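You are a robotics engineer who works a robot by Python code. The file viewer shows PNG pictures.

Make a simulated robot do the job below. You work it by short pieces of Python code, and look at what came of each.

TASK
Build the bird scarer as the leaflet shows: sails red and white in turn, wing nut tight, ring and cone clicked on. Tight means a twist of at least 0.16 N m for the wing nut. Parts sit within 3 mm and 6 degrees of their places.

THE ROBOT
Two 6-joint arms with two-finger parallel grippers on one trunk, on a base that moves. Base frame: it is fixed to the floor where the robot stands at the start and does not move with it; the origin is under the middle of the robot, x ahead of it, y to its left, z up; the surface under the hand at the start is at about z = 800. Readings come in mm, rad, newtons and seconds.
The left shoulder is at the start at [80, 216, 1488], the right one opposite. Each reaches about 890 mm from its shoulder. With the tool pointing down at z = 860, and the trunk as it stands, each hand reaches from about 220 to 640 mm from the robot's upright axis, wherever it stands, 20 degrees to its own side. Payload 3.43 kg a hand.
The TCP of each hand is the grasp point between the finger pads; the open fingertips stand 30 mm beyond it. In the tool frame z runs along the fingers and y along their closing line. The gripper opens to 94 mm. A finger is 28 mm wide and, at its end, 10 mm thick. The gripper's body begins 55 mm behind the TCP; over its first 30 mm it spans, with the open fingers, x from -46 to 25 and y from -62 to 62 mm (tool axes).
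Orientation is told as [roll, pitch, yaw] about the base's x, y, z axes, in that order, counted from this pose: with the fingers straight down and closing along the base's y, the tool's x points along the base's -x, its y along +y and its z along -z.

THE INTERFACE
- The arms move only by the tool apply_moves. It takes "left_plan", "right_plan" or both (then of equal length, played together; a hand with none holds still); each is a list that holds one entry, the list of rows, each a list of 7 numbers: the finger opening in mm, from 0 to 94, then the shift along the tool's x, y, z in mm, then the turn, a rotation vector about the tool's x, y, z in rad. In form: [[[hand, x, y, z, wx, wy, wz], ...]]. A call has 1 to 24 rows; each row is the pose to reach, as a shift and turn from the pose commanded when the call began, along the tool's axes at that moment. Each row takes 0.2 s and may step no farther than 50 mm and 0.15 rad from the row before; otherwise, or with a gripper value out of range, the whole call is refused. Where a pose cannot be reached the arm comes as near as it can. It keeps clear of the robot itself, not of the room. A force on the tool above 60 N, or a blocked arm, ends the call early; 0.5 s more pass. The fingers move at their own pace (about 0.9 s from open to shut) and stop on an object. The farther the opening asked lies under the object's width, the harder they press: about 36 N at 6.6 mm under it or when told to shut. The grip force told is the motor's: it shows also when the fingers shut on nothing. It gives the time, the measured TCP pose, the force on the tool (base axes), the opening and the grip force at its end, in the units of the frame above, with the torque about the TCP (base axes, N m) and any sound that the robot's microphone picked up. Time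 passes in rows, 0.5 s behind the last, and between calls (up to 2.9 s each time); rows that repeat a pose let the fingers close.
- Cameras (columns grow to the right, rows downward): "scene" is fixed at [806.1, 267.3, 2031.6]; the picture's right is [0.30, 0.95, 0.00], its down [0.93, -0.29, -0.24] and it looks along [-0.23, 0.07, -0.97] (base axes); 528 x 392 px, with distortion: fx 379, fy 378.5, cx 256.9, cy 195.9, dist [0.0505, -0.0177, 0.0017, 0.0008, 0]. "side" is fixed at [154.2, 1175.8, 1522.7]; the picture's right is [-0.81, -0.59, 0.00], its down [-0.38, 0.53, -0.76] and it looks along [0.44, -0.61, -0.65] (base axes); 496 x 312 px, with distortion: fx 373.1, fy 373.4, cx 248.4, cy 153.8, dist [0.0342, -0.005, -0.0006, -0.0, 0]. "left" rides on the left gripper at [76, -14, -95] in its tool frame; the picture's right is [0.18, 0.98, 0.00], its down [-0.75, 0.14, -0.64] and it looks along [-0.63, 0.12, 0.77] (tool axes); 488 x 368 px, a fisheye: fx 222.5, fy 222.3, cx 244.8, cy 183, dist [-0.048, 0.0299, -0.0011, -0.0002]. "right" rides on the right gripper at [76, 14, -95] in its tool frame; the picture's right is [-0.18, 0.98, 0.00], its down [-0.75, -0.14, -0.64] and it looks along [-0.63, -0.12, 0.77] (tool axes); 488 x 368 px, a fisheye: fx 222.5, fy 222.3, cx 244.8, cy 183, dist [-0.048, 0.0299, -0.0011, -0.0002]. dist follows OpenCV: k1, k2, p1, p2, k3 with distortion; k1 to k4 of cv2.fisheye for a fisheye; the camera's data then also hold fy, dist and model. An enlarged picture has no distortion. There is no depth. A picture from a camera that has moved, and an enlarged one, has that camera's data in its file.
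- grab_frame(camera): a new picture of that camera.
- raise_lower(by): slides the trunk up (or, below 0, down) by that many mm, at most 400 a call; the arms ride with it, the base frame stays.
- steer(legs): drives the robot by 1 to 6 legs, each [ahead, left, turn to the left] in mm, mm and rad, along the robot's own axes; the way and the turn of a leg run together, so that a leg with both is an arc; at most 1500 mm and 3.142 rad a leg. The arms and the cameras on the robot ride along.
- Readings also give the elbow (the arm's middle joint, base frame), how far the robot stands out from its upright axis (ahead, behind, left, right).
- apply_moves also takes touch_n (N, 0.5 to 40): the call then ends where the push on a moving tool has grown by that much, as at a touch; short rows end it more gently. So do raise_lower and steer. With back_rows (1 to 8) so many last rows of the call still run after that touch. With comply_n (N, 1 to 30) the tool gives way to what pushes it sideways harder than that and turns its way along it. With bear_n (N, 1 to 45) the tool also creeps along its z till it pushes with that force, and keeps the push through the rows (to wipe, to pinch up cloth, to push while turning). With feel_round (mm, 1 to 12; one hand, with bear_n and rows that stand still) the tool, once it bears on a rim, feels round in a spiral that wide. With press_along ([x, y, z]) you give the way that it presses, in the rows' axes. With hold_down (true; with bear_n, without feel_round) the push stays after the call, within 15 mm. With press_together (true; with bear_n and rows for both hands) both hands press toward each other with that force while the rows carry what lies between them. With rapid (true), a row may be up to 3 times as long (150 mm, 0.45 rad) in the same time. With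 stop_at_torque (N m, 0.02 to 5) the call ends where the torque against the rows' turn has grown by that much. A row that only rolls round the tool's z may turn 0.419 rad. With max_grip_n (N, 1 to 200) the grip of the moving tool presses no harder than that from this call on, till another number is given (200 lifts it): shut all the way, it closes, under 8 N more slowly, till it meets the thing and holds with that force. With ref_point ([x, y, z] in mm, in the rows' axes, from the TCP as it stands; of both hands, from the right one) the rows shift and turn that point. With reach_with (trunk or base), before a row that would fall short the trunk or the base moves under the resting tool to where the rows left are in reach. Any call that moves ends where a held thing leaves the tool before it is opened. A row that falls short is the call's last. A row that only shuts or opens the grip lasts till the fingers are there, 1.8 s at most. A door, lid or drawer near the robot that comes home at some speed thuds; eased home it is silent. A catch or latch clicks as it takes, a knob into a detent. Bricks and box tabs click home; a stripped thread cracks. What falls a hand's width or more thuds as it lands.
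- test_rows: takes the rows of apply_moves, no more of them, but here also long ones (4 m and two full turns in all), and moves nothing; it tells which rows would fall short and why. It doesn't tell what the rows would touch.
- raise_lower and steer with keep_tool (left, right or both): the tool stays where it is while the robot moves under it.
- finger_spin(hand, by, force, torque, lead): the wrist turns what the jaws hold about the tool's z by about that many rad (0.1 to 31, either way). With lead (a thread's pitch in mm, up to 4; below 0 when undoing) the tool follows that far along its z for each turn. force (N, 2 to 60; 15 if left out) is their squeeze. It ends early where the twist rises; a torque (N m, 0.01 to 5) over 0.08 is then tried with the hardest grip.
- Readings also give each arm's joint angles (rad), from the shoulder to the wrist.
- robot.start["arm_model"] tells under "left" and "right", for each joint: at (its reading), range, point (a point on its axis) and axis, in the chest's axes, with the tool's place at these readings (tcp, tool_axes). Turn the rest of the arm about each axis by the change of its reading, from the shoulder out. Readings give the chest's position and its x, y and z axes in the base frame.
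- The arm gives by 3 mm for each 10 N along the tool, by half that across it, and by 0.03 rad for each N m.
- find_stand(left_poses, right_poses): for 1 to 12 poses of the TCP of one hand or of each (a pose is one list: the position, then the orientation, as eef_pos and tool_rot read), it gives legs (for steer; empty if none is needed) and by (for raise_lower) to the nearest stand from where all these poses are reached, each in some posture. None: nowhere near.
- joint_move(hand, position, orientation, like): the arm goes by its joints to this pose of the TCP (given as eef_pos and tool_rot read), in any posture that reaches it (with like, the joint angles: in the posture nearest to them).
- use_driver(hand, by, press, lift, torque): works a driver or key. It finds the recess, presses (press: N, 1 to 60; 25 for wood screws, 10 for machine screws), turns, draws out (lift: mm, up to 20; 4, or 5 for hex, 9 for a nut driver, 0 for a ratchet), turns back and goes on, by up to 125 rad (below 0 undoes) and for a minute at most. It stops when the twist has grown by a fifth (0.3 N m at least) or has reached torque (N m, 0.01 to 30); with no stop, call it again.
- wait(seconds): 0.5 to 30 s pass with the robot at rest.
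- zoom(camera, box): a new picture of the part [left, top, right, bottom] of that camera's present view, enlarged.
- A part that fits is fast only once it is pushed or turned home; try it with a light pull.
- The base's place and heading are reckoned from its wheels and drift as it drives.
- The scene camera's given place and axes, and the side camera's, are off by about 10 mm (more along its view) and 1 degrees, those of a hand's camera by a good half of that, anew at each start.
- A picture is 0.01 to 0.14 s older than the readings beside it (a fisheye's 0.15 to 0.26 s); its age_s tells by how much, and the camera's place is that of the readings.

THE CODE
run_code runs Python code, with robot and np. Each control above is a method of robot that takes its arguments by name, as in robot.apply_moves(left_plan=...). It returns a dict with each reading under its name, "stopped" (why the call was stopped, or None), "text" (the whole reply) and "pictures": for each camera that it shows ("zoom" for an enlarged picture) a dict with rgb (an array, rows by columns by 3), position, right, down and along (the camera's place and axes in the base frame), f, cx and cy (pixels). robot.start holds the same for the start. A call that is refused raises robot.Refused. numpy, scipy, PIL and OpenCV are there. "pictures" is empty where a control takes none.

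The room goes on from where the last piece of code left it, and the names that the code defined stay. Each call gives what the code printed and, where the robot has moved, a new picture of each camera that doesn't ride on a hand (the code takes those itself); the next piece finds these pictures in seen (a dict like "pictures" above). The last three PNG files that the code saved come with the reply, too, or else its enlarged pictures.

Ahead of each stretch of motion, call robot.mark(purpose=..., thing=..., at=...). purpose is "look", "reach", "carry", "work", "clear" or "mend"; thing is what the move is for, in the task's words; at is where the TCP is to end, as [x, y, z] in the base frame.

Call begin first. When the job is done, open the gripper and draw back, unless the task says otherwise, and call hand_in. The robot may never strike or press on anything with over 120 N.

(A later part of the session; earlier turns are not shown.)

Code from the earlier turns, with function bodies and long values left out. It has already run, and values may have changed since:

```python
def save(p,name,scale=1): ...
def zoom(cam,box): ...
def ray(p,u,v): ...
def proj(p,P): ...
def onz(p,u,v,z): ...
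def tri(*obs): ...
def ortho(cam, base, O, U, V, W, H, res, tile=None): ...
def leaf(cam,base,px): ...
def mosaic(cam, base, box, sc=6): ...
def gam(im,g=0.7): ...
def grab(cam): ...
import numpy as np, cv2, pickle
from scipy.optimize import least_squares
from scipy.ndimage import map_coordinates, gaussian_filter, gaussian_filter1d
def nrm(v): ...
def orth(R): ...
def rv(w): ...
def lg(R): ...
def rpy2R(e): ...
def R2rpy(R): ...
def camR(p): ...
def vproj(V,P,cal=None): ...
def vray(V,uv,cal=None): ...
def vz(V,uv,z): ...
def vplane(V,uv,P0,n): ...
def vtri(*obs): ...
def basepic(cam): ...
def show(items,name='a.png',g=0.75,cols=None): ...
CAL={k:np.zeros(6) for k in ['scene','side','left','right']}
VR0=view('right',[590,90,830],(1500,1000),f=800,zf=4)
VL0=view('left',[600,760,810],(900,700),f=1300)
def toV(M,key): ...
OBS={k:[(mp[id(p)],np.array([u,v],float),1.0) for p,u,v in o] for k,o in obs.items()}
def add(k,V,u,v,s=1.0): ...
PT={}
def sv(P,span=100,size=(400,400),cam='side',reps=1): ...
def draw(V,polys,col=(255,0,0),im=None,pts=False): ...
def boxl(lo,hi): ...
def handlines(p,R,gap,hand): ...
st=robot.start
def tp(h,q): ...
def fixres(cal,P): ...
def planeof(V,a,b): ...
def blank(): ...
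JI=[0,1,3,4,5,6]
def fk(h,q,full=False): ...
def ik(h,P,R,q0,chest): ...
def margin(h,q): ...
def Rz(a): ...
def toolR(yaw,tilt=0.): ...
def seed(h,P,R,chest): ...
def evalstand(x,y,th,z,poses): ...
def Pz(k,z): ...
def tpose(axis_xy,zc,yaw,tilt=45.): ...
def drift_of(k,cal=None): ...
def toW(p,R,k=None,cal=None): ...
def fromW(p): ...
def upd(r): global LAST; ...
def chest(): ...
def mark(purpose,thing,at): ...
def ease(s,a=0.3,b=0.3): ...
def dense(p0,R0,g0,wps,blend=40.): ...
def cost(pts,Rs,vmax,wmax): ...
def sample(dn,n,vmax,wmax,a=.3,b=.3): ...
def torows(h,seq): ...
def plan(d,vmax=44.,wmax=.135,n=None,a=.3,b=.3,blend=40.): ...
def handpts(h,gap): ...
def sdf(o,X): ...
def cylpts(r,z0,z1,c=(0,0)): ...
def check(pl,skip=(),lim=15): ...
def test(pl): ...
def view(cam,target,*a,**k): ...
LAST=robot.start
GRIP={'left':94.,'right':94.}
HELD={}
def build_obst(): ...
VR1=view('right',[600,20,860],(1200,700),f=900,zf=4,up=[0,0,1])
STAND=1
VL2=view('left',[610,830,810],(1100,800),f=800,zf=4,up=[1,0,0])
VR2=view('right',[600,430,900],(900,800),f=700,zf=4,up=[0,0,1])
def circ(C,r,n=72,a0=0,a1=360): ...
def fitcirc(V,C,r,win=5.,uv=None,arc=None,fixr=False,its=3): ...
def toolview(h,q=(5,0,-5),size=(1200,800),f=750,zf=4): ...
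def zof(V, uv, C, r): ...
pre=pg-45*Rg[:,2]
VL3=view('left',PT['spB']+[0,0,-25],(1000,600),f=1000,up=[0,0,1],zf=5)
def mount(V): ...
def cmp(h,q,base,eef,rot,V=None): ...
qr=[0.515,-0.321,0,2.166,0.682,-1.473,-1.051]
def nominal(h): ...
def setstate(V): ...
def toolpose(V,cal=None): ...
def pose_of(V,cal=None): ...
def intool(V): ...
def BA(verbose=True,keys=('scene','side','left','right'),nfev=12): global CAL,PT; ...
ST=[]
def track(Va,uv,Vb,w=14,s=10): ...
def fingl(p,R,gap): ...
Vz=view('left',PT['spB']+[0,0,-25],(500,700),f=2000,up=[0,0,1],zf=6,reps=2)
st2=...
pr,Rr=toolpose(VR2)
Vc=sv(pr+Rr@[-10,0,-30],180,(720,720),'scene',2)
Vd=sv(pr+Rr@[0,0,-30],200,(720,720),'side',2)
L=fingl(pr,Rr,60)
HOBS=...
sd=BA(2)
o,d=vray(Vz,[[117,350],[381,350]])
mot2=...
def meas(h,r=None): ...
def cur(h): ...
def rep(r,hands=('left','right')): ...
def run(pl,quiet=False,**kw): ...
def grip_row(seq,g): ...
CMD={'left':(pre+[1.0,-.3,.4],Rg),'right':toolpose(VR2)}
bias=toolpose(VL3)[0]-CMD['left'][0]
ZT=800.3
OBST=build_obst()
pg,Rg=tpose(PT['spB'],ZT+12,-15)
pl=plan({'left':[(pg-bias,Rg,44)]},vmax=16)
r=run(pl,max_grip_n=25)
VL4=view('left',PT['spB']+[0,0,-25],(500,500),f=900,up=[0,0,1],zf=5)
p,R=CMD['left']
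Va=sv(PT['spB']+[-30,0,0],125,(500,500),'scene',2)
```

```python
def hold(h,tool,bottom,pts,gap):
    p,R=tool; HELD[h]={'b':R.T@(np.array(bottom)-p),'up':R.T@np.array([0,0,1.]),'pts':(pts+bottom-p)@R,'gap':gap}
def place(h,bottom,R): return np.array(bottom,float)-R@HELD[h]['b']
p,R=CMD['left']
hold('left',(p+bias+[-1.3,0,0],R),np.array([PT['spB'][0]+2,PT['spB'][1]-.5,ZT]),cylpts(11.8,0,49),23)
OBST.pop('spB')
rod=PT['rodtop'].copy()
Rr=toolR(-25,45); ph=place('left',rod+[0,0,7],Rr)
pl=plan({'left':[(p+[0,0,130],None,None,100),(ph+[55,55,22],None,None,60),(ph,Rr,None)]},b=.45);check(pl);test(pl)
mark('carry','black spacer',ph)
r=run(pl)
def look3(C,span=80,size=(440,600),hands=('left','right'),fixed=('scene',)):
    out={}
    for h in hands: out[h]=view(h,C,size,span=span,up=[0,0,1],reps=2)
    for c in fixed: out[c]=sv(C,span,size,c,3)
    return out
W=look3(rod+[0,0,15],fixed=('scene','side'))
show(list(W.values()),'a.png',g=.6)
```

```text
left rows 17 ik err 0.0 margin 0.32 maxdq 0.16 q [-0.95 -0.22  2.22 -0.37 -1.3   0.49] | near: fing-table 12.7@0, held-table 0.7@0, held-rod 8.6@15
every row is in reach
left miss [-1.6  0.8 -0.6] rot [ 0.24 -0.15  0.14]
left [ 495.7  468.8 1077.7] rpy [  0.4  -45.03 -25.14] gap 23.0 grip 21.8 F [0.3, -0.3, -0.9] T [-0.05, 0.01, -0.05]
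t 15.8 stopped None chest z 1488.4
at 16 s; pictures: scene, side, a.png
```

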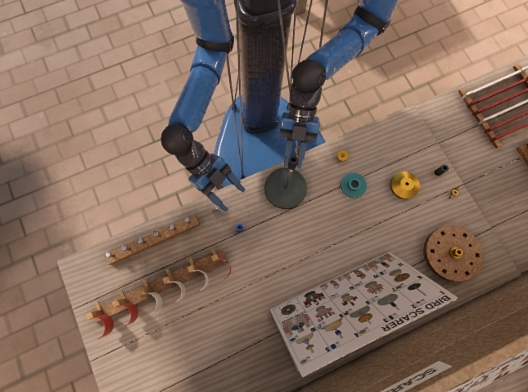

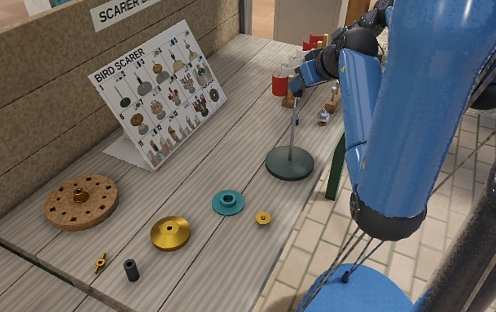

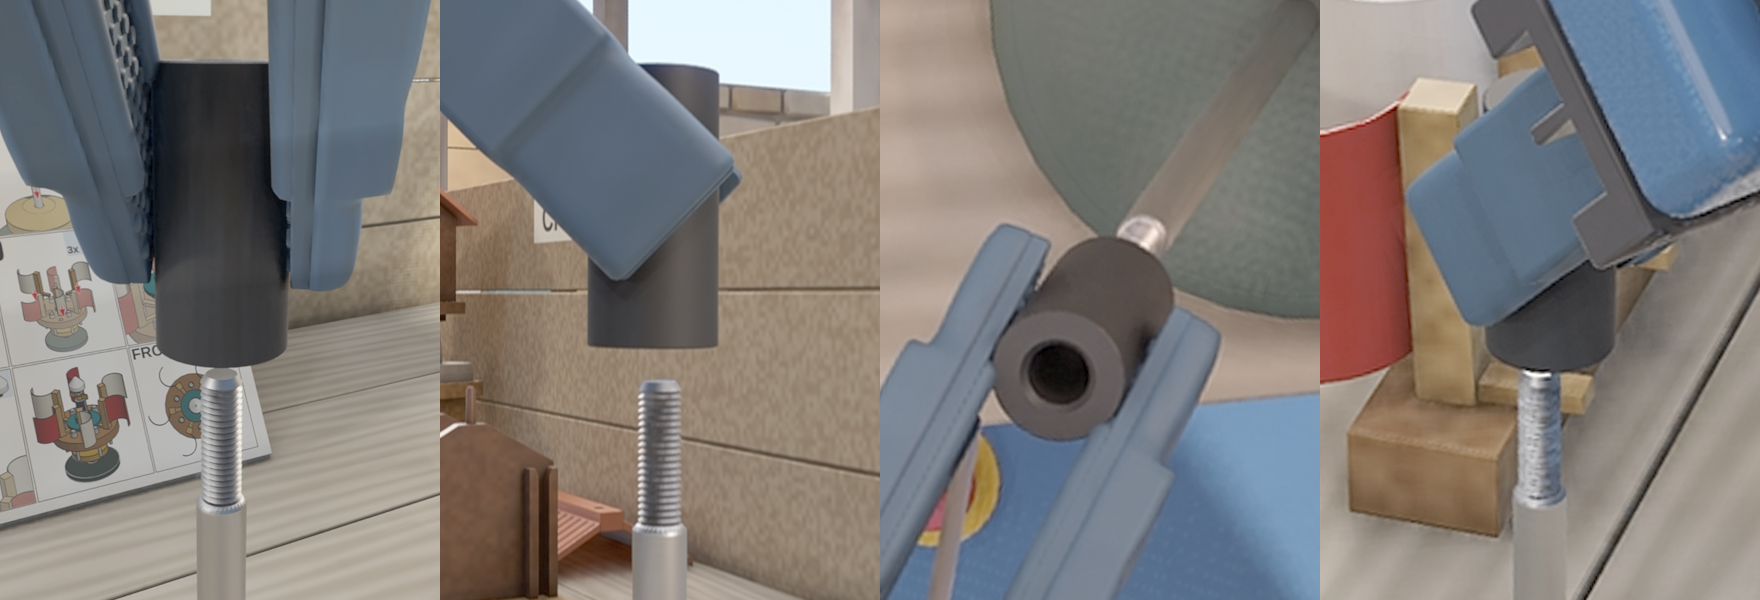

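```python
def edge(V,rows,col,w=7):
    im=gaussian_filter(V['rgb'].astype(float)[rows[0]:rows[1]].mean(0)**.6,(0.8,0)); g=np.linalg.norm(np.gradient(im,axis=0),axis=1)
    i=int(col)-w+g[int(col)-w:int(col)+w+1].argmax(); a,b,c=g[i-1:i+2]; return i+.5*(a-c)/(a-2*b+c)
def cen(V,rows,l,r_,w=7):
    a,b=edge(V,rows,l,w),edge(V,rows,r_,w); return np.array([(a+b)/2,np.mean(rows)]),b-a
def lateral(V,uv,P):
    """constraint n.x = c for an upright axis seen at pixel uv"""
    o,d=vray(V,uv); n=nrm([d[0,1],-d[0,0]]); return n,n@(o-P)[:2]
def offset(pairs,P):
    A=[];b=[]
    for V,up,ur in pairs:
        n,c=lateral(V,up,P); n2,c2=lateral(V,ur,P); A.append(n);b.append(c-c2)
    print('lateral',np.array(b)); return np.linalg.lstsq(np.array(A),np.array(b),rcond=None)[0]
l1,w1=cen(W['left'],(300,345),157,288);l2,w2=cen(W['left'],(520,590),197,245)
r1,w3=cen(W['right'],(290,340),148,278);r2,w4=cen(W['right'],(545,595),193,245)
print(l1,w1,l2,w2,r1,w3,r2,w4,'top edge',edge(W['right'],(75,110),278),edge(W['right'],(290,340),278))
off=offset([(W['left'],l1,l2),(W['right'],r1,r2)],rod);print('offset',off)
p,R=CMD['left']; gapz=6.3
p1=p-[off[0],off[1],0]
drop=gapz+rod[2]-PT['rodbase'][2]
seq=[(p1-[0,0,2],R,0)]+[(p1-[0,0,z],R,0) for z in np.linspace(8,drop+2,12)]
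check({'left':seq})
mark('carry','black spacer',seq[-1][0])
r=run({'left':seq},touch_n=4)
print('went down',p[2]-meas('left')[0][2],'of',drop)
Cb=PT['rodbase']+[0,0,25]
W=look3(Cb,hands=('left','right'),fixed=('side',));show(list(W.values()),'a.png',g=.6)
```

```text
[220.82 322.5 ] 130.49860750722877 [220.84 555.  ] 49.19053615912054 [212.38 315.  ] 130.32749949719116 [219.03 570.  ] 55.67013410573517 top edge 278.6347095800327 277.54112334594475
lateral [-0.03 -1.21]
offset [-1.13  0.42]
left rows 13 ik err 0.0 margin 0.36 maxdq 0.08 q [-0.94 -0.19  1.49 -0.6  -0.67  0.87] | near: held-rod 5.6@1, fing-rod 6.2@4, held-base -1.3@12, fing-base 10.7@12
left miss [ -1.1   1.8 184.6] rot [ 0.32 -0.19  0.22]
left resynced
left [ 497.4  469.4 1043.4] rpy [  0.52 -45.03 -25.14] gap 23.0 grip 21.5 F [1.0, 0.6, 0.4] T [0.05, -0.05, 0.05]
t 18.2 stopped stopped in row 4 (left hand): the force on the tool changed by as much as was asked; the commanded pose now lies on the row's line, as far along as the tool got chest z 1488.3 {'stopped in row 4 (left hand)': "the force on the tool changed by as much as was asked; the commanded pose now lies on the row's line, as far along as the tool got"}
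went down 34.89226933451937 of 217.5357016165807
at 18 s; pictures: scene, side, a.png
```

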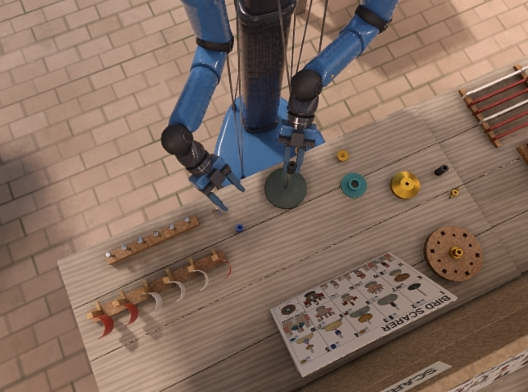

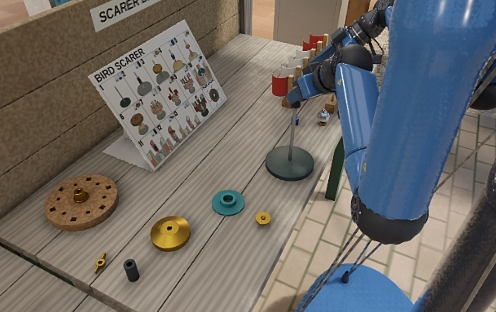

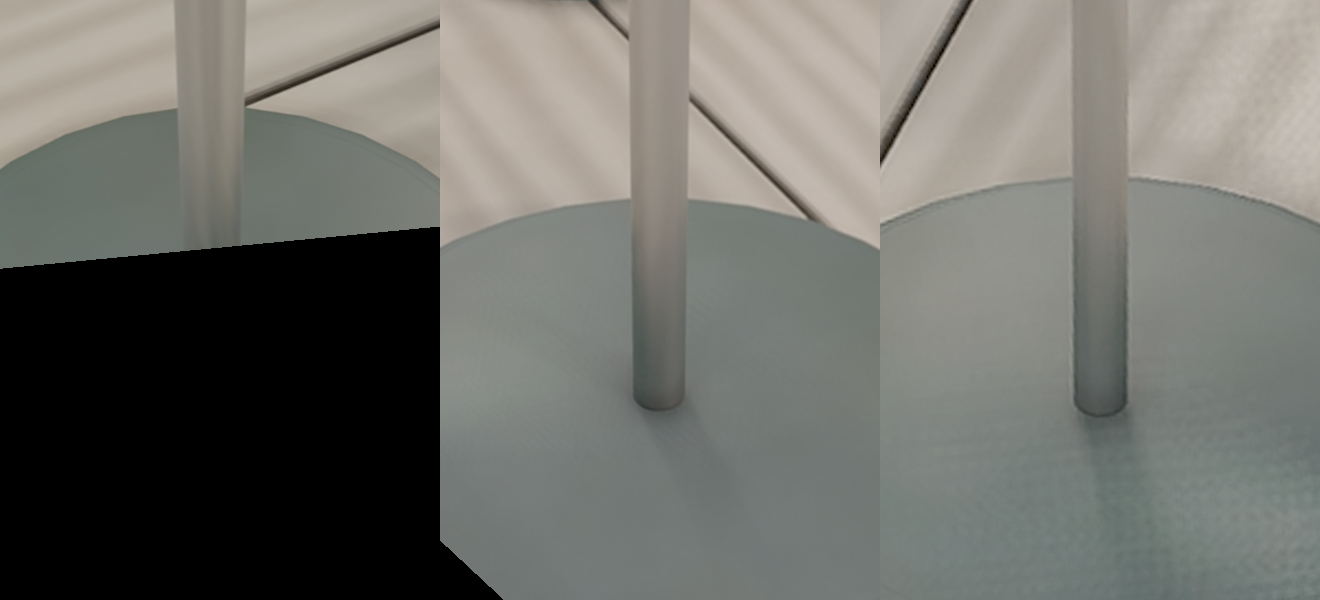

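```python
W0=W
W=look3(rod+[0,0,-20],fixed=('scene',))
show(list(W.values()),'a.png',g=.6)
print(p1)
```

```text
[ 498.53  467.62 1078.29]
at 18 s; pictures: a.png
```

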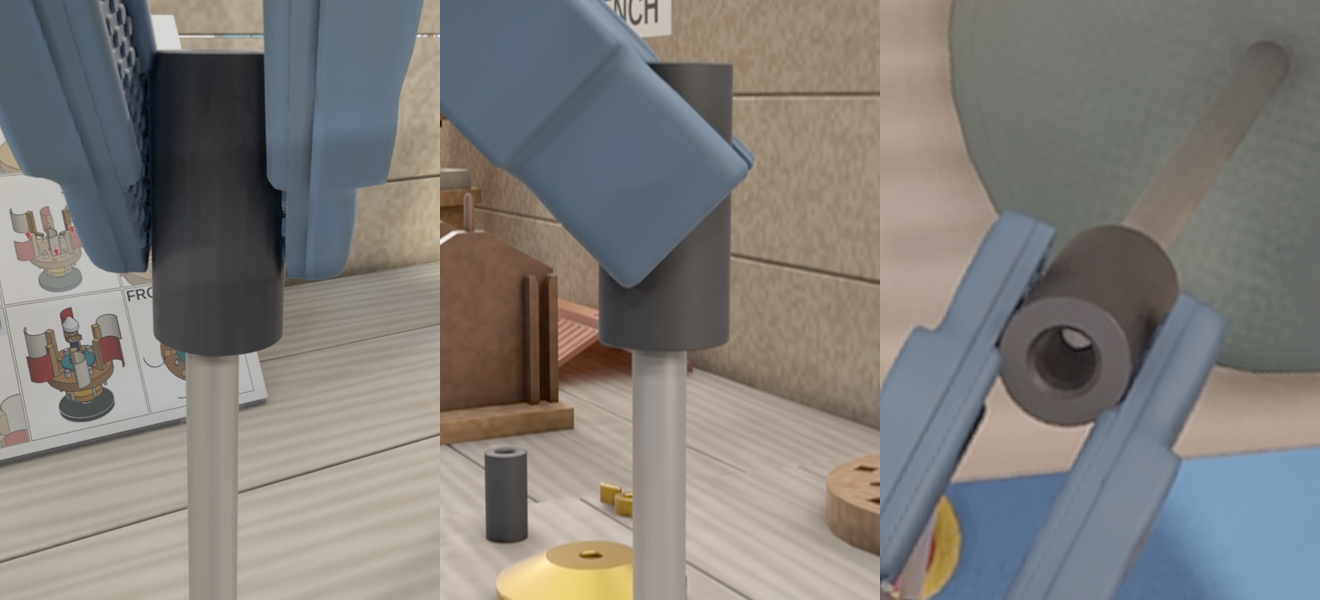

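```python
import re
mot2=mot2.replace("        if r['stopped'] or short","        m=re.search(r'stopped in row (\\d+)',r['stopped'] or '')\n        if m and 'lies on the row' in r['stopped'] and not short and 'comply_n' not in kw and 'bear_n' not in kw and 'back_rows' not in kw:\n            i=int(m.group(1))-1; a=s[i-1] if i else (*CMD[h],0); b=s[i]; dv=b[0]-a[0]; t=np.clip((p-a[0])@dv/max(dv@dv,1e-9),0,1)\n            CMD[h]=(a[0]+t*dv,a[1]@rv(t*lg(a[1].T@b[1]))); GRIP[h]=b[2]\n        elif r['stopped'] or short").replace("for k in('bear_n',)","for k in('bear_n','comply_n')").replace("and 'joints allow' not in k","and 'joints allow' not in k and not k.startswith('stopped in')")
open('mot2.py','w').write(mot2);exec(mot2)
CMD['left']=(np.array([p1[0],p1[1],1043.4]),Rr)
l1,w1=cen(W['left'],(290,335),153,283);l2,w2=cen(W['left'],(370,420),187,238)
r1,w3=cen(W['right'],(295,340),160,289);r2,w4=cen(W['right'],(370,420),193,246)
off=offset([(W['left'],l1,l2),(W['right'],r1,r2)],rod);print('offset',off,w2,w4)
p,R=CMD['left'];p1=p-[off[0],off[1],0]
zb=zof(W['right'],(224,351),rod,11.8);drop=zb-PT['rodbase'][2];print(zb,drop)
seq=[(p1-[0,0,1],R,0)]+[(p1-[0,0,z],R,0) for z in np.linspace(6,drop+2,12)]
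r=run({'left':seq},touch_n=6,comply_n=2)
print('went down',p[2]-meas('left')[0][2],'of',drop)
Cb=np.array([*rod[:2],zb-(p[2]-meas('left')[0][2])+15])
W=look3(Cb,hands=('left','right'),fixed=('side',));show(list(W.values()),'a.png',g=.6)
```

```text
lateral [1.05 0.87]
offset [ 0.48 -1.27] 52.20263455026452 53.344819932075836
1000.807257568595 183.8633882228644
left miss [-1.3  0.2  4. ] rot [ 0.24 -0.15  0.14]
left resynced
left [496.7 469.  861.5] rpy [  0.4  -45.03 -25.14] gap 23.0 grip 21.4 F [0.5, 1.9, 1.2] T [0.01, 0.01, 0.06]
t 26.4 stopped stopped in row 13 (left hand): the force on the tool changed by as much as was asked; the commanded pose now lies on the row's line, as far along as the tool got chest z 1488.3 
went down 181.9000000000001 of 183.8633882228644
at 26 s; pictures: scene, side, a.png
```

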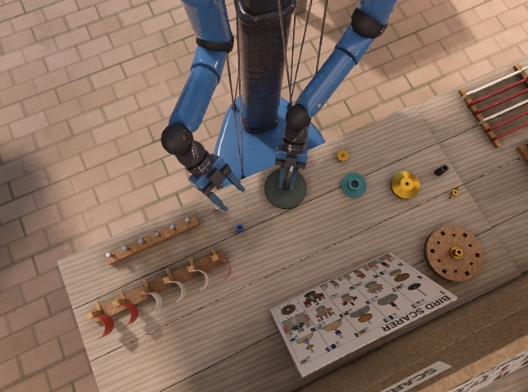

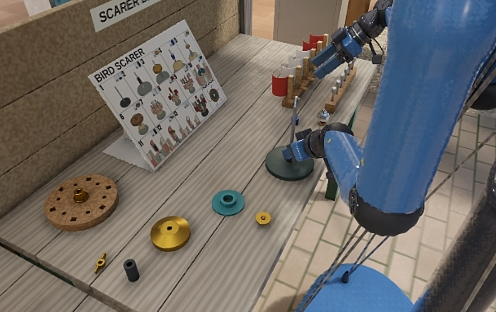

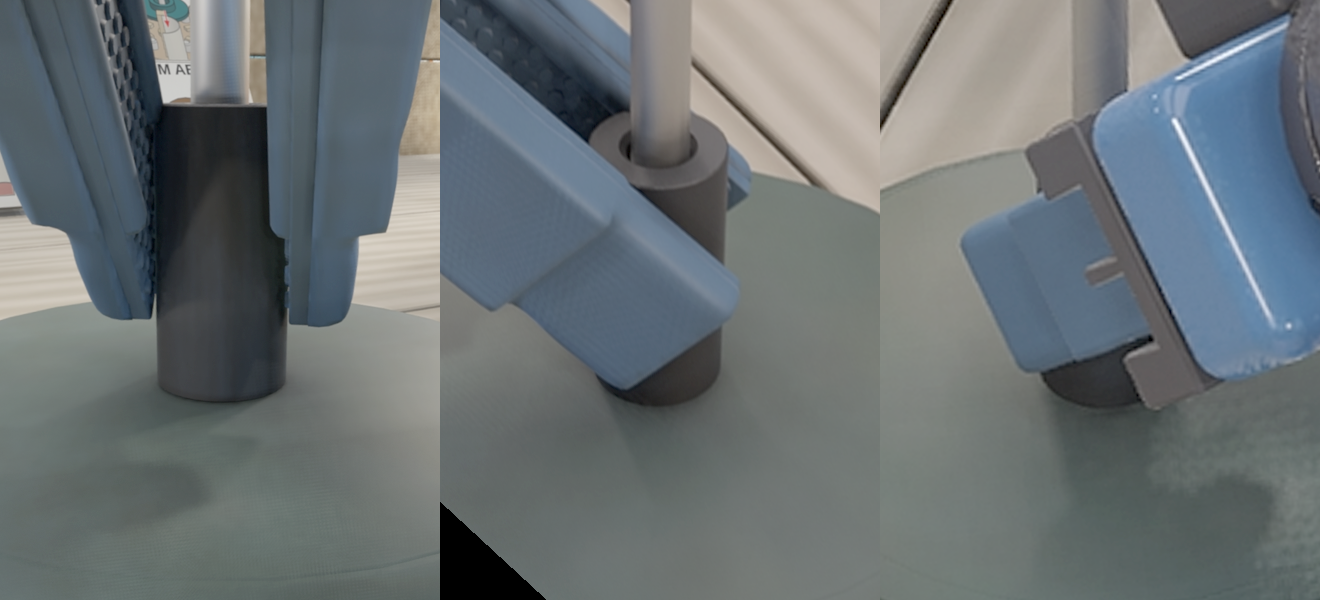

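```python
def hd(y): return np.array([np.cos(np.radians(y)),np.sin(np.radians(y)),0])
UP=np.array([0,0,1.])
CMD['left']=(np.array([p1[0],p1[1],861.5]),Rr)
HELD['left']=None;OBST['sp1']=('cyl',rod,12,817,866)
p,R=CMD['left']
pg,Rg=tpose(PT['bell'],ZT+2,5);pre=pg-35*hd(5)+15*UP
mark('clear','black spacer',p-45*hd(-25)+30*UP)
r=run({'left':[(p,R,44)]},quiet=True)
pl=plan({'left':[(p-50*hd(-25)+30*UP,R,50,35),(np.array([500,700,905.]),None,94,90),(pre,Rg,94)]},b=.45);check(pl);test(pl)
mark('reach','bell',pre)
r=run(pl)
loc=r'''
def findscrews(V,p,R,side=-1):
    """dark screw heads on the rail, from a fixed camera; returns [(uv,name,sx,sy)]"""
    g=V['rgb'].astype(float).mean(2); sc=V['f']/np.linalg.norm(p-pose_of(V)[1])
    dog=(gaussian_filter(g,3.2*sc)-gaussian_filter(g,1.3*sc))/gaussian_filter(g,3.2*sc)
    L=[(k,sy) for k in('scB','scA') for sy in(1,-1)]
    Q=np.array([vproj(V,p+R@(CAL[k]*[side,sy,1]))[0] for k,sy in L]); s=np.arange(-4.5*sc,4.5*sc,.25); dx,dy=np.meshgrid(s,s)
    M=np.array([map_coordinates(dog,[q[1]+dy,q[0]+dx],order=1) for q in Q]); tot=np.clip(M,0,.2).sum(0); j=np.unravel_index(tot.argmax(),tot.shape); out=[]
    near=np.hypot(dx-dx[j],dy-dy[j])<.9*sc
    for (k,sy),q,m in zip(L,Q,M):
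        jj=np.unravel_index(np.where(near,m,-1).argmax(),m.shape)
        if m[jj]>.06 and np.hypot(dx[jj]-dx[j],dy[jj]-dy[j])<.6*sc: out.append((q+[dx[jj],dy[jj]],k,side,sy))
    return out
def locate(Vh,pts=(),fixed=(),sp=1.2,sr=.001):
    """pose of a hand from landmarks [(V,uv,P,sigma)] and screws [(V,list)]"""
    key='s%d'%Vh['st']; sc=np.array([1,1,1,.001,.001,.001])
    def res(x):
        cal=dict(CAL);cal[key]=x*sc; r=[x[:3]/sp,x[3:]*.001/sr]; p,R=toolpose(Vh,cal)
        for V,uv,P,s in pts: r.append((vproj(V,P,cal)[0]-uv)/s)
        for V,L in fixed:
            for uv,k,sx,sy in L: r.append((vproj(V,p+R@(CAL[k]*[sx,sy,1]),cal)[0]-uv)/1.5)
        return np.concatenate(r)
    so=least_squares(res,np.zeros(6)); CAL[key]=so.x*sc; print('locate',so.x.round(2),'res',so.fun[6:].round(1))
    return toolpose(Vh)
'''
open('loc.py','w').write(loc);exec(loc)
VL5=view('left',PT['bell']+[0,0,-10],(900,450),f=1000,up=[0,0,1],zf=5);VL5['name']='VL5'
p,R=toolpose(VL5)
Va=sv(PT['bell']+[-45,0,20],190,(700,700),'scene',2);sc_=findscrews(Va,p,R);print(sc_)
L=[circ(PT['bell'],21.5),circ([*PT['bell'][:2],ZT],46),circ([*PT['bell'][:2],ZT+15],46)]
show([draw(VL5,L+fingl(p,R,94)),draw(Va,L+fingl(p,R,94))],'a.png',g=.6)
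```

```text
left rows 16 ik err 0.0 margin 0.61 maxdq 0.30 q [ 0.41 -0.29  1.53  0.45 -0.53 -0.62] | near: fing-base 14.2@0, fing-sp1 9.6@0, fing-bell 2.3@13
every row is in reach
left miss [-4.6 -0.6  1. ] rot [-0.16 -0.05  0.29]
left [558.  840.2 849.4] rpy [ -0.23 -45.03   5.46] gap 93.8 grip 0.0 F [0.6, -0.4, -0.5] T [-0.01, -0.03, -0.01]
t 30.8 stopped None chest z 1488.4 
[]
at 31 s; pictures: scene, side, a.png
```

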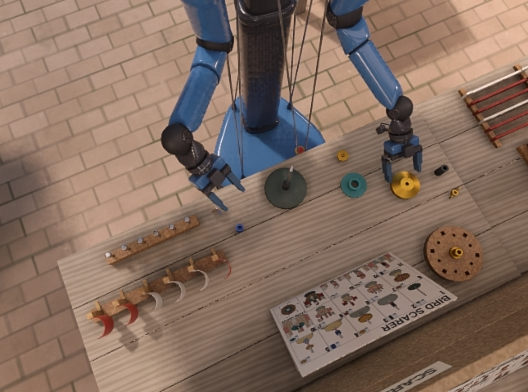

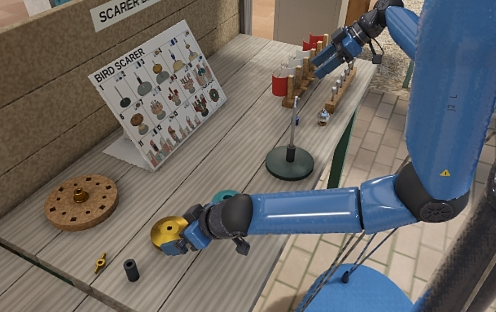

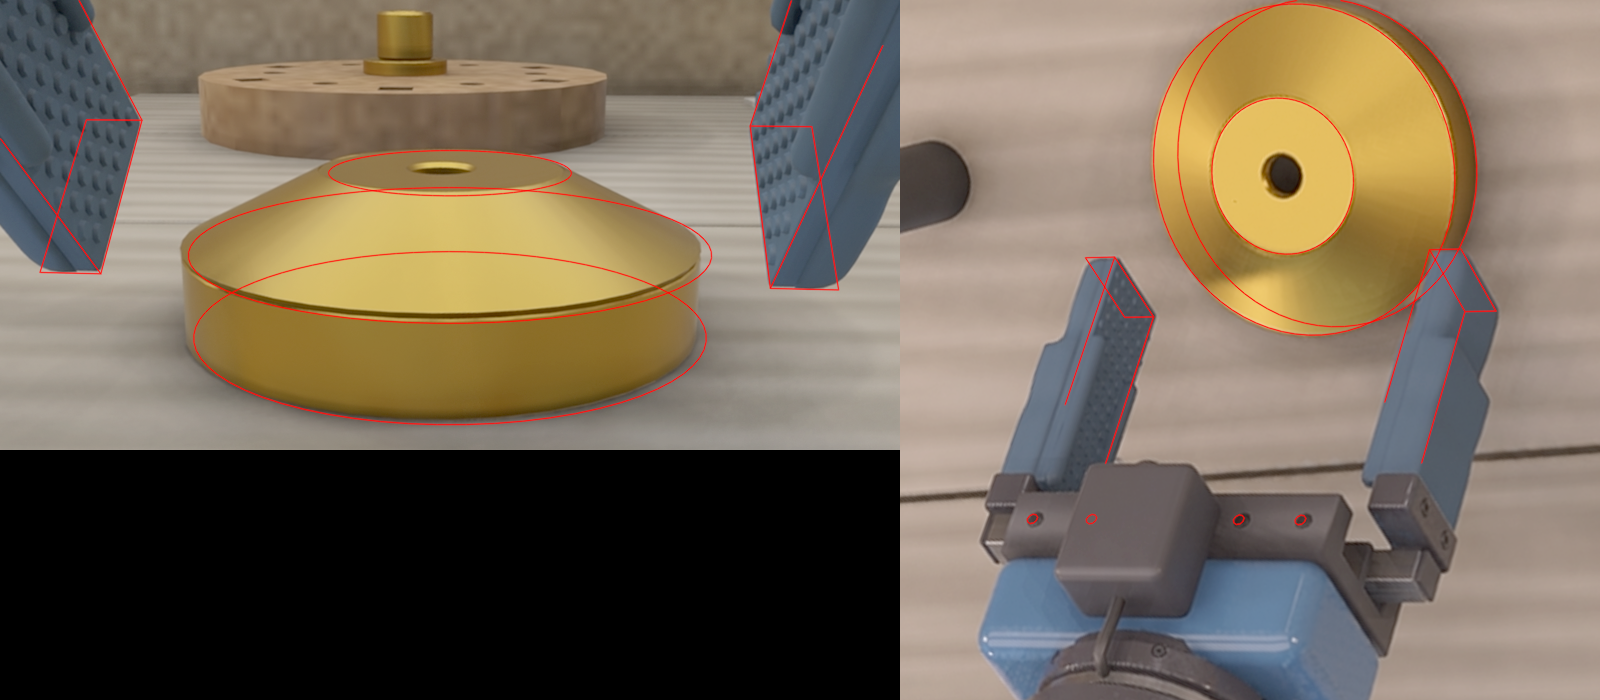

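```python
loc=loc.replace("    dog=(gaussian_filter(g,3.2*sc)-gaussian_filter(g,1.3*sc))/gaussian_filter(g,3.2*sc)\n","    from scipy.ndimage import shift as _sh\n    gs=gaussian_filter(g,.5*sc); ring=np.sort([_sh(gs,(3.4*sc*np.sin(a),3.4*sc*np.cos(a)),order=1,mode='nearest') for a in np.arange(10)*np.pi/5],0)[1]\n    dog=(ring-gaussian_filter(g,1.2*sc))/np.maximum(ring,1)\n").replace("np.clip(M,0,.2)","np.clip(M,0,.4)").replace("m[jj]>.06","m[jj]>.04")
open('loc.py','w').write(loc);exec(loc)
sc_=findscrews(Va,p,R);print(sc_)
c,r_,q,e,inl=fitcirc(VL5,PT['bell'],21.5,win=4,uv=(441,168));print(c,r_,q,e,inl)
add('bell',VL5,*q,1);add('boss',VL5,405,12.5,1.5)
HOBS+=[(Va,uv,VL5,k,sx,sy,1.2) for uv,k,sx,sy in sc_]
sd=BA()
p,R=toolpose(VL5);print('hand',p,'cmd',CMD['left'][0],'bell',PT['bell'],'rod',PT['rodtop'])
cb,wb=cen(VL5,(270,290),183,699,5);o,d=vray(VL5,[[cb[0]-wb/2,280],[cb[0]+wb/2,280]]);ang=np.arccos(d[0]@d[1])
n,cc=lateral(VL5,cb,PT['bell']);print('silhouette lateral',cc,'diam',2*np.sin(ang/2)*np.linalg.norm(PT['bell']-[0,0,20]-o),'table',zof(VL5,(445,418),PT['bell'],45.8))
print('bell in tool',R.T@(PT['bell']-p))
blank()
```

```text
[(array([134.99, 518.96]), 'scB', -1, 1), (array([403.02, 520.02]), 'scB', -1, -1), (array([341.11, 519.17]), 'scA', -1, -1)]
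[611.3  846.88 827.87] 21.816235745250037 [440.84 167.09] 0.47051139614581494 0.9333333333333333
scene [  0.66  -2.98  10.46   6.31   2.97 -25.25] sd [1.5 1.8 1.3 1.5 1.2 1.4]
side [  2.54   2.28 -16.45  -0.56   8.59  -4.2 ] sd [1.7 1.2 1.6 1.1 1.4 1.2]
left [ 0.74 -3.56 -3.12 -0.65  5.14  7.04] sd [0.1 0.4 0.5 1.9 1.4 1.2]
right [ 5.45 -6.27  6.21 -0.85 -3.57 -3.31] sd [0.1 0.4 0.5 1.6 1.3 1.1]
d1 [ -2.17 -12.98  -0.15] sd [1.  1.  1.4]
scA [ 24.38  21.62 -64.21] sd [0.2 0.1 0.5]
scB [ 24.4   39.38 -64.19] sd [0.3 0.1 0.6]
tip [13.73  0.83 29.66] sd [0.2 0.2 0.5]
rms 0.5
hand [558.22 839.18 850.3 ] cmd [562.58 840.81 848.41] bell [608.8  844.95 828.13] rod [ 510.9   462.18 1028.23]
silhouette lateral -0.27640882692423907 diam 91.55088966588167 table 800.8578890480896
bell in tool [-20.34   1.21  51.66]
at 31 s; pictures: z.png
```

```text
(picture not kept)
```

```python
np.set_printoptions(precision=4,suppress=True)
CH=toW([137.6,538.1,1487.7],Rz(-0.0083))
q=np.array(LAST['left_joint angles']);qc,e=ik('left',*CMD['left'],q,CH);print(q[JI],(q-qc)[JI]*1000)
pf,Rf=fk('left',q);print('fk',CH[1]@pf+CH[0],np.degrees(R2rpy(CH[1]@Rf)),'vision',p,np.degrees(R2rpy(R)))
q=np.array([-0.031,0.012,0,1.344,0.267,-0.606,-0.375]);pf,Rf=fk('left',q);print('fk',CH[1]@pf+CH[0],np.degrees(R2rpy(CH[1]@Rf)),'vision',toolpose(VL3)[0])
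q=np.array(st['left_joint angles']);pf,Rf=fk('left',q);print('fk',CH[1]@pf+CH[0],'vision',toolpose(VL2)[0])
q=np.array(LAST['right_joint angles']);pf,Rf=fk('right',q);print('fk',CH[1]@pf+CH[0],'vision',toolpose(VR2)[0])
print(LAST['robot x, y, heading'],LAST['chest position'])
np.set_printoptions(precision=2,suppress=True)
blank()
```

```text
[ 0.415 -0.304  1.548  0.452 -0.529 -0.623] [ -6.4668 -10.8788  10.8627  -9.5758   3.7562  16.191 ]
fk [559.5657 838.2992 849.235 ] [ -0.1016 -45.01     5.2727] vision [558.2199 839.176  850.2996] [ -0.1724 -44.974    5.3245]
fk [699.7773 690.1532 876.3113] [ -0.0396 -44.6102 -14.5592] vision [697.7953 690.4641 876.481 ]
fk [ 410.2055  800.951  1024.9511] vision [ 408.3623  802.0671 1025.2735]
fk [ 536.2919  270.8409 1035.6091] vision [ 533.8738  271.3557 1035.1268]
[137.6, 538.3, -0.009] [136.0, 540.1, 1488.4]
at 31 s; pictures: z.png
```

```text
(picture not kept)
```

```python
BASEP={0:(0.,0.,0.),1:(136.0,538.5,-0.0083)}
def fkF(h,q,zc=1488.35,k=None):
    b=BASEP[STAND if k is None else k]; p,R=fk(h,q); Z=Rz(b[2]); return Z@p+[b[0],b[1],zc-0.65],Z@R
ZCH=1488.35
def meas(h,r=None):
    r=LAST if r is None else r
    return toW(*fkF(h,r[h+'_joint angles'],ZCH))
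def chest():
    b=BASEP[STAND]; return toW([b[0],b[1],ZCH-.65],Rz(b[2]))
def setstate(V):
    h=V['key']; q=list(LAST[h+'_joint angles'])
    for i,S_ in enumerate(ST):
        if S_['h']==h and S_.get('q')==q and S_['stand']==STAND and S_.get('zc')==ZCH: V['st']=i; return
    p,R=fkF(h,q,ZCH); ST.append({'h':h,'q':q,'p':p,'R':R,'stand':STAND,'zc':ZCH}); V['st']=len(ST)-1; CAL['s%d'%V['st']]=np.zeros(6)
for V,q in [(VL0,st['left_joint angles']),(VR0,st['right_joint angles']),(VR1,qr),(VL2,st['left_joint angles']),(VR2,qr),(VL3,[-0.031,0.012,0,1.344,0.267,-0.606,-0.375]),(VL5,LAST['left_joint angles'])]:
    S_=ST[V['st']];S_['q']=list(q);S_['zc']=ZCH;S_['p'],S_['R']=fkF(S_['h'],q,ZCH,S_['stand'])
a_=st2.index('def BA(');bas=st2[a_:].replace("[1.2,1.2,1.,.0015,.0015,.0015]","[.6,.6,.6,.001,.001,.001]");exec(bas)
sd=BA(2)
for k in ['rodtop','rodbase','spA','bell','blue','washer','ring','boss']: print(k,PT[k],sd[k])
p,R=toolpose(VL5);print(p,meas('left')[0],'table',zof(VL5,(445,418),PT['bell'],45.8),zof(Vz,(248,648),PT['spB'],11.8),lateral(VL5,cb,PT['bell']))
blank()
```

```text
scene [  1.28  -4.2   11.08   5.59   2.42 -25.44] sd [1.3 1.6 1.1 1.4 1.  1.1]
side [  2.99   2.68 -16.2   -0.51   8.52  -4.47] sd [1.4 1.2 1.3 1.  1.2 1. ]
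left [ 0.72 -3.52 -3.16 -0.62  5.4   6.57] sd [0.1 0.4 0.5 1.5 1.1 1. ]
right [ 5.41 -6.24  6.1  -0.56 -2.75 -2.51] sd [0.1 0.3 0.5 1.3 1.  0.9]
d1 [ -3.05 -12.56  -0.8 ] sd [0.7 0.7 1.1]
scA [ 24.42  21.62 -64.28] sd [0.2 0.1 0.5]
scB [ 24.43  39.36 -64.26] sd [0.2 0.1 0.5]
tip [13.73  0.85 29.68] sd [0.2 0.2 0.4]
s0 [ 0.07 -0.2  -0.14 -0.02  0.1  -0.43] sd [0.5 0.5 0.5 0.8 0.9 0.9]
s1 [ 0.42 -0.19  0.45 -1.03  0.01  0.34] sd [0.4 0.4 0.4 0.9 1.  0.8]
s14 [ 0.4   0.04  0.58 -0.28 -0.28 -0.23] sd [0.4 0.4 0.4 1.  1.  0.9]
s2 [-0.12 -0.03  0.01  0.89  0.28 -0.29] sd [0.5 0.5 0.5 0.8 0.9 0.8]
s3 [0.05 0.4  0.01 0.03 0.08 0.47] sd [0.5 0.4 0.5 0.9 0.9 0.9]
s4 [-0.16 -0.06 -0.61 -0.46  0.25  0.24] sd [0.5 0.5 0.4 0.8 0.9 0.8]
s5 [-0.28 -0.38  0.01  0.26 -0.25  0.19] sd [0.4 0.4 0.4 1.  1.  1. ]
rms 0.49
rodtop [ 510.42  462.29 1028.03] [0.58 0.6  0.51]
rodbase [510.38 462.41 816.8 ] [0.58 0.6  0.63]
spA [595.25 969.81 849.2 ] [0.96 0.91 0.55]
bell [608.29 844.85 827.78] [0.86 0.8  0.51]
blue [599.14 280.66 824.72] [0.49 0.5  0.47]
washer [454.28 680.98 813.46] [0.7  0.67 0.52]
ring [560.66 684.84 818.32] [0.72 0.7  0.52]
boss [857.1  904.96 848.16] [0.99 0.97 0.67]
[557.71 839.11 849.82] [557.31 839.07 849.23] table 800.4215028960905 800.0888672148179 (array([ 0.18, -0.98]), np.float64(-0.3007571647377446))
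at 31 s; pictures: z.png
```

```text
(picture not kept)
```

```python
ZT=800.2
p,R=toolpose(VL5);pc,Rc=CMD['left']
pg,Rg=tpose(PT['bell']+[-.05,.3,0],ZT+3.2,5.3)
dlt=pg-p;print(dlt)
pl=plan({'left':[(pc+dlt-22*hd(5.3),None,94,8),(pc+dlt,Rc,94)]},vmax=9,a=.1,b=.1);check(pl)
mark('reach','bell',pg)
r=run(pl,touch_n=4)
print('to go',pg-meas('left')[0])
VL6=view('left',PT['bell']+[0,0,-10],(900,450),f=850,up=[0,0,1],zf=5)
p,R=toolpose(VL6)
Va=sv(PT['bell']+[-25,0,10],140,(560,560),'scene',2)
L=[circ(PT['bell'],21.5),circ([*PT['bell'][:2],ZT],45.8),circ([*PT['bell'][:2],ZT+15],45.8)]
show([draw(VL6,L),draw(Va,L+fingl(p,R,94))],'a.png',g=.6)
```

```text
[ 39.26   4.99 -15.31]
left rows 6 ik err 0.0 margin 0.88 maxdq 0.04 q [ 0.37 -0.17  1.38  0.43 -0.48 -0.58] | near: fing-bell -0.6@5, fing-table 1.7@4
left miss [-3.9 -0.3  1.5] rot [ 0.03 -0.1   0.23]
left [597.9 845.5 834.6] rpy [  0.03 -45.1    5.21] gap 93.8 grip 0.0 F [-0.2, 0.3, -0.5] T [0.0, 0.0, -0.01]
t 33.0 stopped None chest z 1488.4 
to go [-0.97 -1.38 -0.11]
at 33 s; pictures: scene, side, a.png
```

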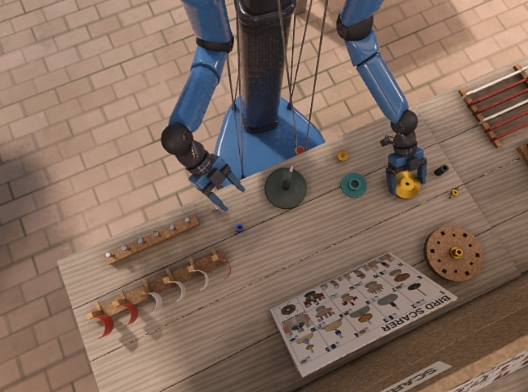

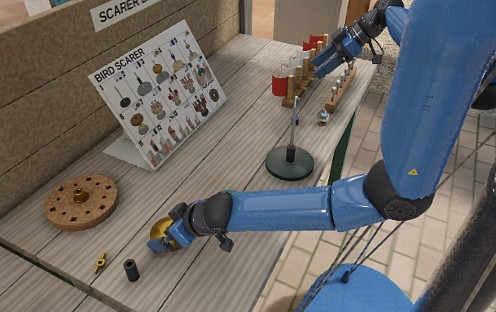

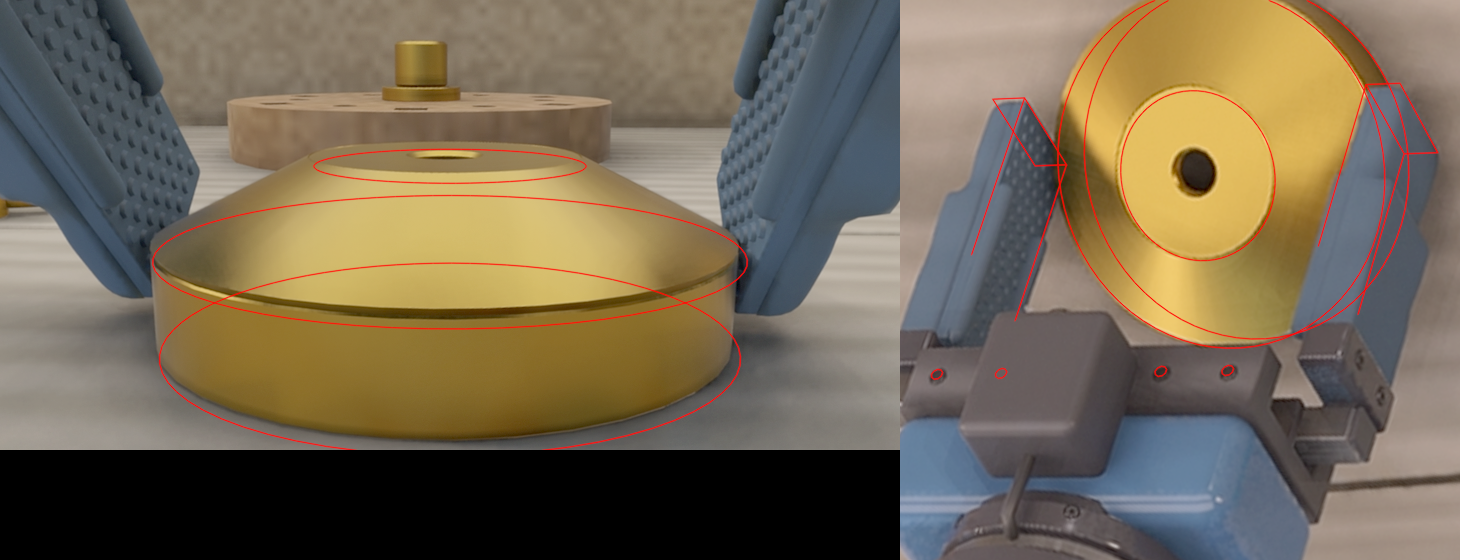

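```python
pc,Rc=CMD['left']
r=run({'left':[(pc,Rc,0)]},max_grip_n=45)
def resync(h):
    # the command lies near the measured pose; keep its orientation
    CMD[h]=(meas(h)[0],CMD[h][1])
if 88<r['left_finger_gap']<93:
    p,R=meas('left')
    hold('left',(p,Rc),np.array([PT['bell'][0]+.7,PT['bell'][1]+.8,ZT]),cylpts(45.8,0,15),91)
    OBST.pop('bell');rod=PT['rodtop'].copy();resync('left');CMD['left']=(CMD['left'][0]+[2.5,0,-1],Rc)
    ph=place('left',rod+[0,0,-10],Rr)
    pl=plan({'left':[(p+[0,0,120],None,None,90),(ph+[15,90,38],None,None,50),(ph+[0,0,32],Rr,None,16),(ph,Rr,None)]},b=.45);check(pl);test(pl)
    mark('carry','bell',ph)
    r=run(pl)
    W=look3(rod+[0,0,-10],span=125,size=(690,500),fixed=('scene',))
    show(list(W.values()),'a.png',g=.6)
```

```text
left miss [-4.  -0.4  1.3] rot [-0.06 -0.13  0.3 ]
left [597.9 845.4 834.4] rpy [ -0.11 -45.12   5.37] gap 90.7 grip 36.5 F [0.2, 2.0, 1.1] T [0.06, 0.01, 0.02]
t 34.0 stopped None chest z 1488.4 {'left_mean force': [-0.54, 0.07, 0.47], 'right_mean force': [-0.11, 0.06, 0.06]}
left rows 20 ik err 0.0 margin 0.22 maxdq 0.17 q [-0.93 -0.24  2.15 -0.37 -1.21  0.51] | near: fing-table 3.2@0, held-table 0.1@0
every row is in reach
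left miss [-2.8 -0.5 -0.5] rot [ 0.2  -0.37  0.39]
left [ 497.9  467.1 1051.7] rpy [  0.48 -45.26 -24.94] gap 90.7 grip 36.2 F [-0.2, -0.3, -0.7] T [-0.01, 0.02, 0.02]
t 38.5 stopped None chest z 1488.4
at 38 s; pictures: scene, side
```

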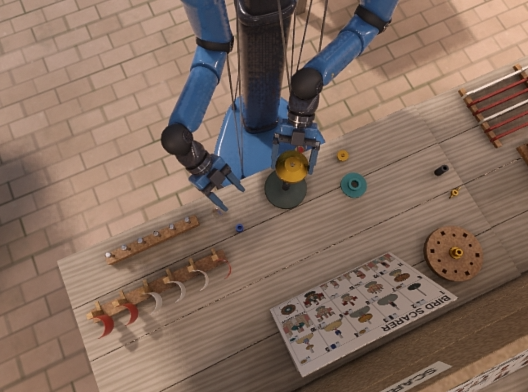

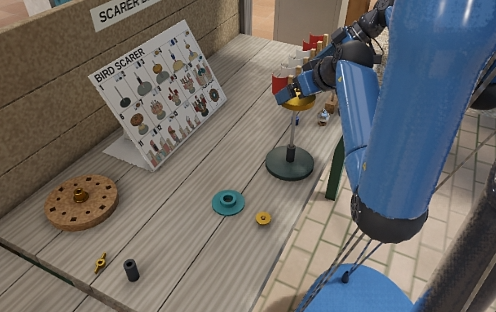

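View /workdir/runs/start0/a.png

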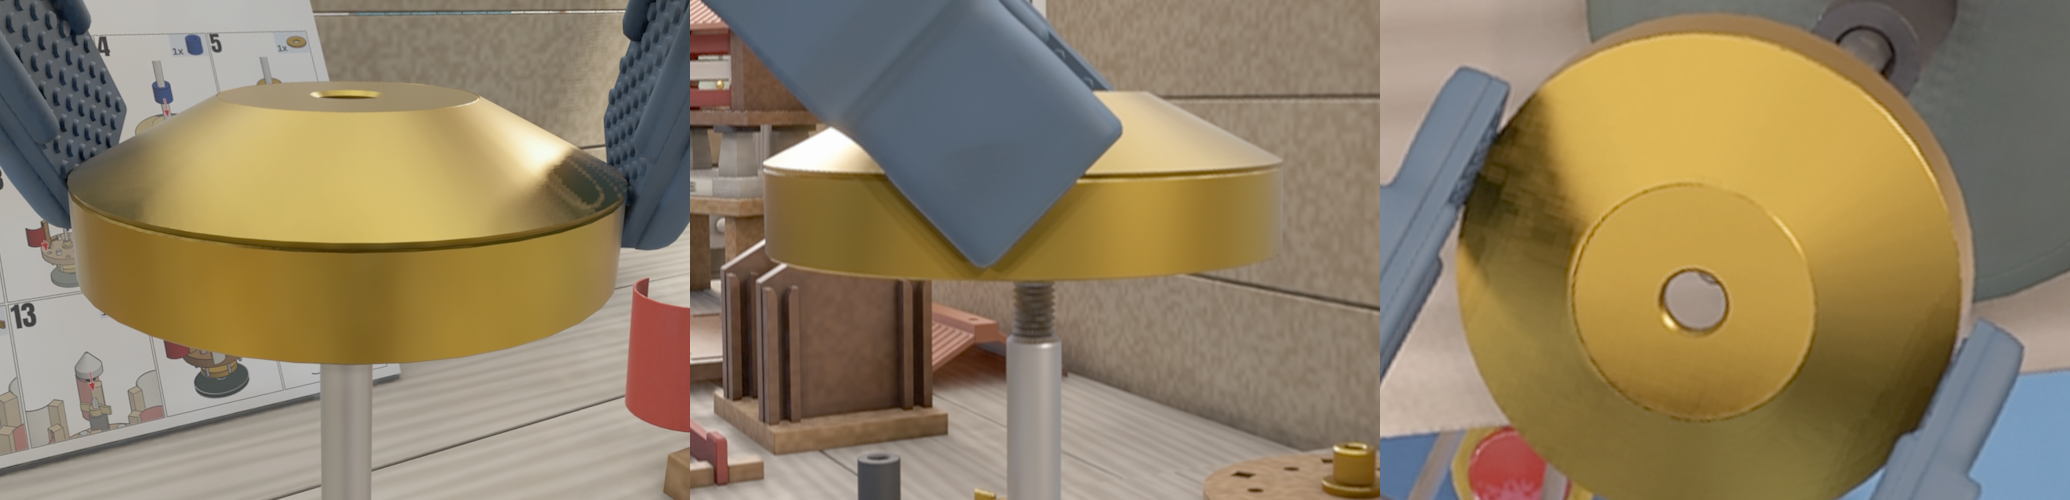

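```python
l1,w1=cen(W['left'],(250,270),75,619);l2,w2=cen(W['left'],(390,470),321,372)
r1,w3=cen(W['right'],(185,235),74,592);r2,w4=cen(W['right'],(360,470),317,371)
off=offset([(W['left'],l1,l2),(W['right'],r1,r2)],rod);print('offset',off)
def slide(h,off,drop,thing,first=3,touch=6,comply=2,over=3,n=12):
    p,R=CMD[h];p1=p-[off[0],off[1],0];z0=meas(h)[0][2]
    seq=[(p1-[0,0,first*.4],R,0),(p1-[0,0,first],R,0)]+[(p1-[0,0,z],R,0) for z in np.linspace(first,drop+over,n)[1:]]
    mark('carry',thing,seq[-1][0]+[0,0,over])
    kw={'comply_n':comply} if comply else {}
    r=run({h:seq},touch_n=touch,**kw); d=z0-meas(h)[0][2]; print('went down %.1f of %.1f'%(d,drop)); return d
ztop=zof(W['right'],(344,281),rod,45.8)+27.6;print('top',ztop)
d=slide('left',off,ztop-869,'bell',first=6)
W=look3(np.array([*rod[:2],ztop-d-10]),span=125,size=(600,500),fixed=('side',))
show(list(W.values()),'a.png',g=.6)
```

```text
lateral [ 0.34 -1.87]
offset [-1.88  0.28]
top 1045.6614146614047
left miss [-1.8 -0.7  5.8] rot [ 0.1  -0.42  0.47]
left resynced
left [500.7 466.6 878.4] rpy [  0.38 -45.33 -24.8 ] gap 90.7 grip 36.5 F [-1.1, 0.5, 0.6] T [0.03, 0.02, 0.04]
t 46.3 stopped stopped in row 13 (left hand): the force on the tool changed by as much as was asked; the commanded pose now lies on the row's line, as far along as the tool got chest z 1488.3 
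went down 173.4 of 176.7
at 46 s; pictures: scene, side, a.png
```

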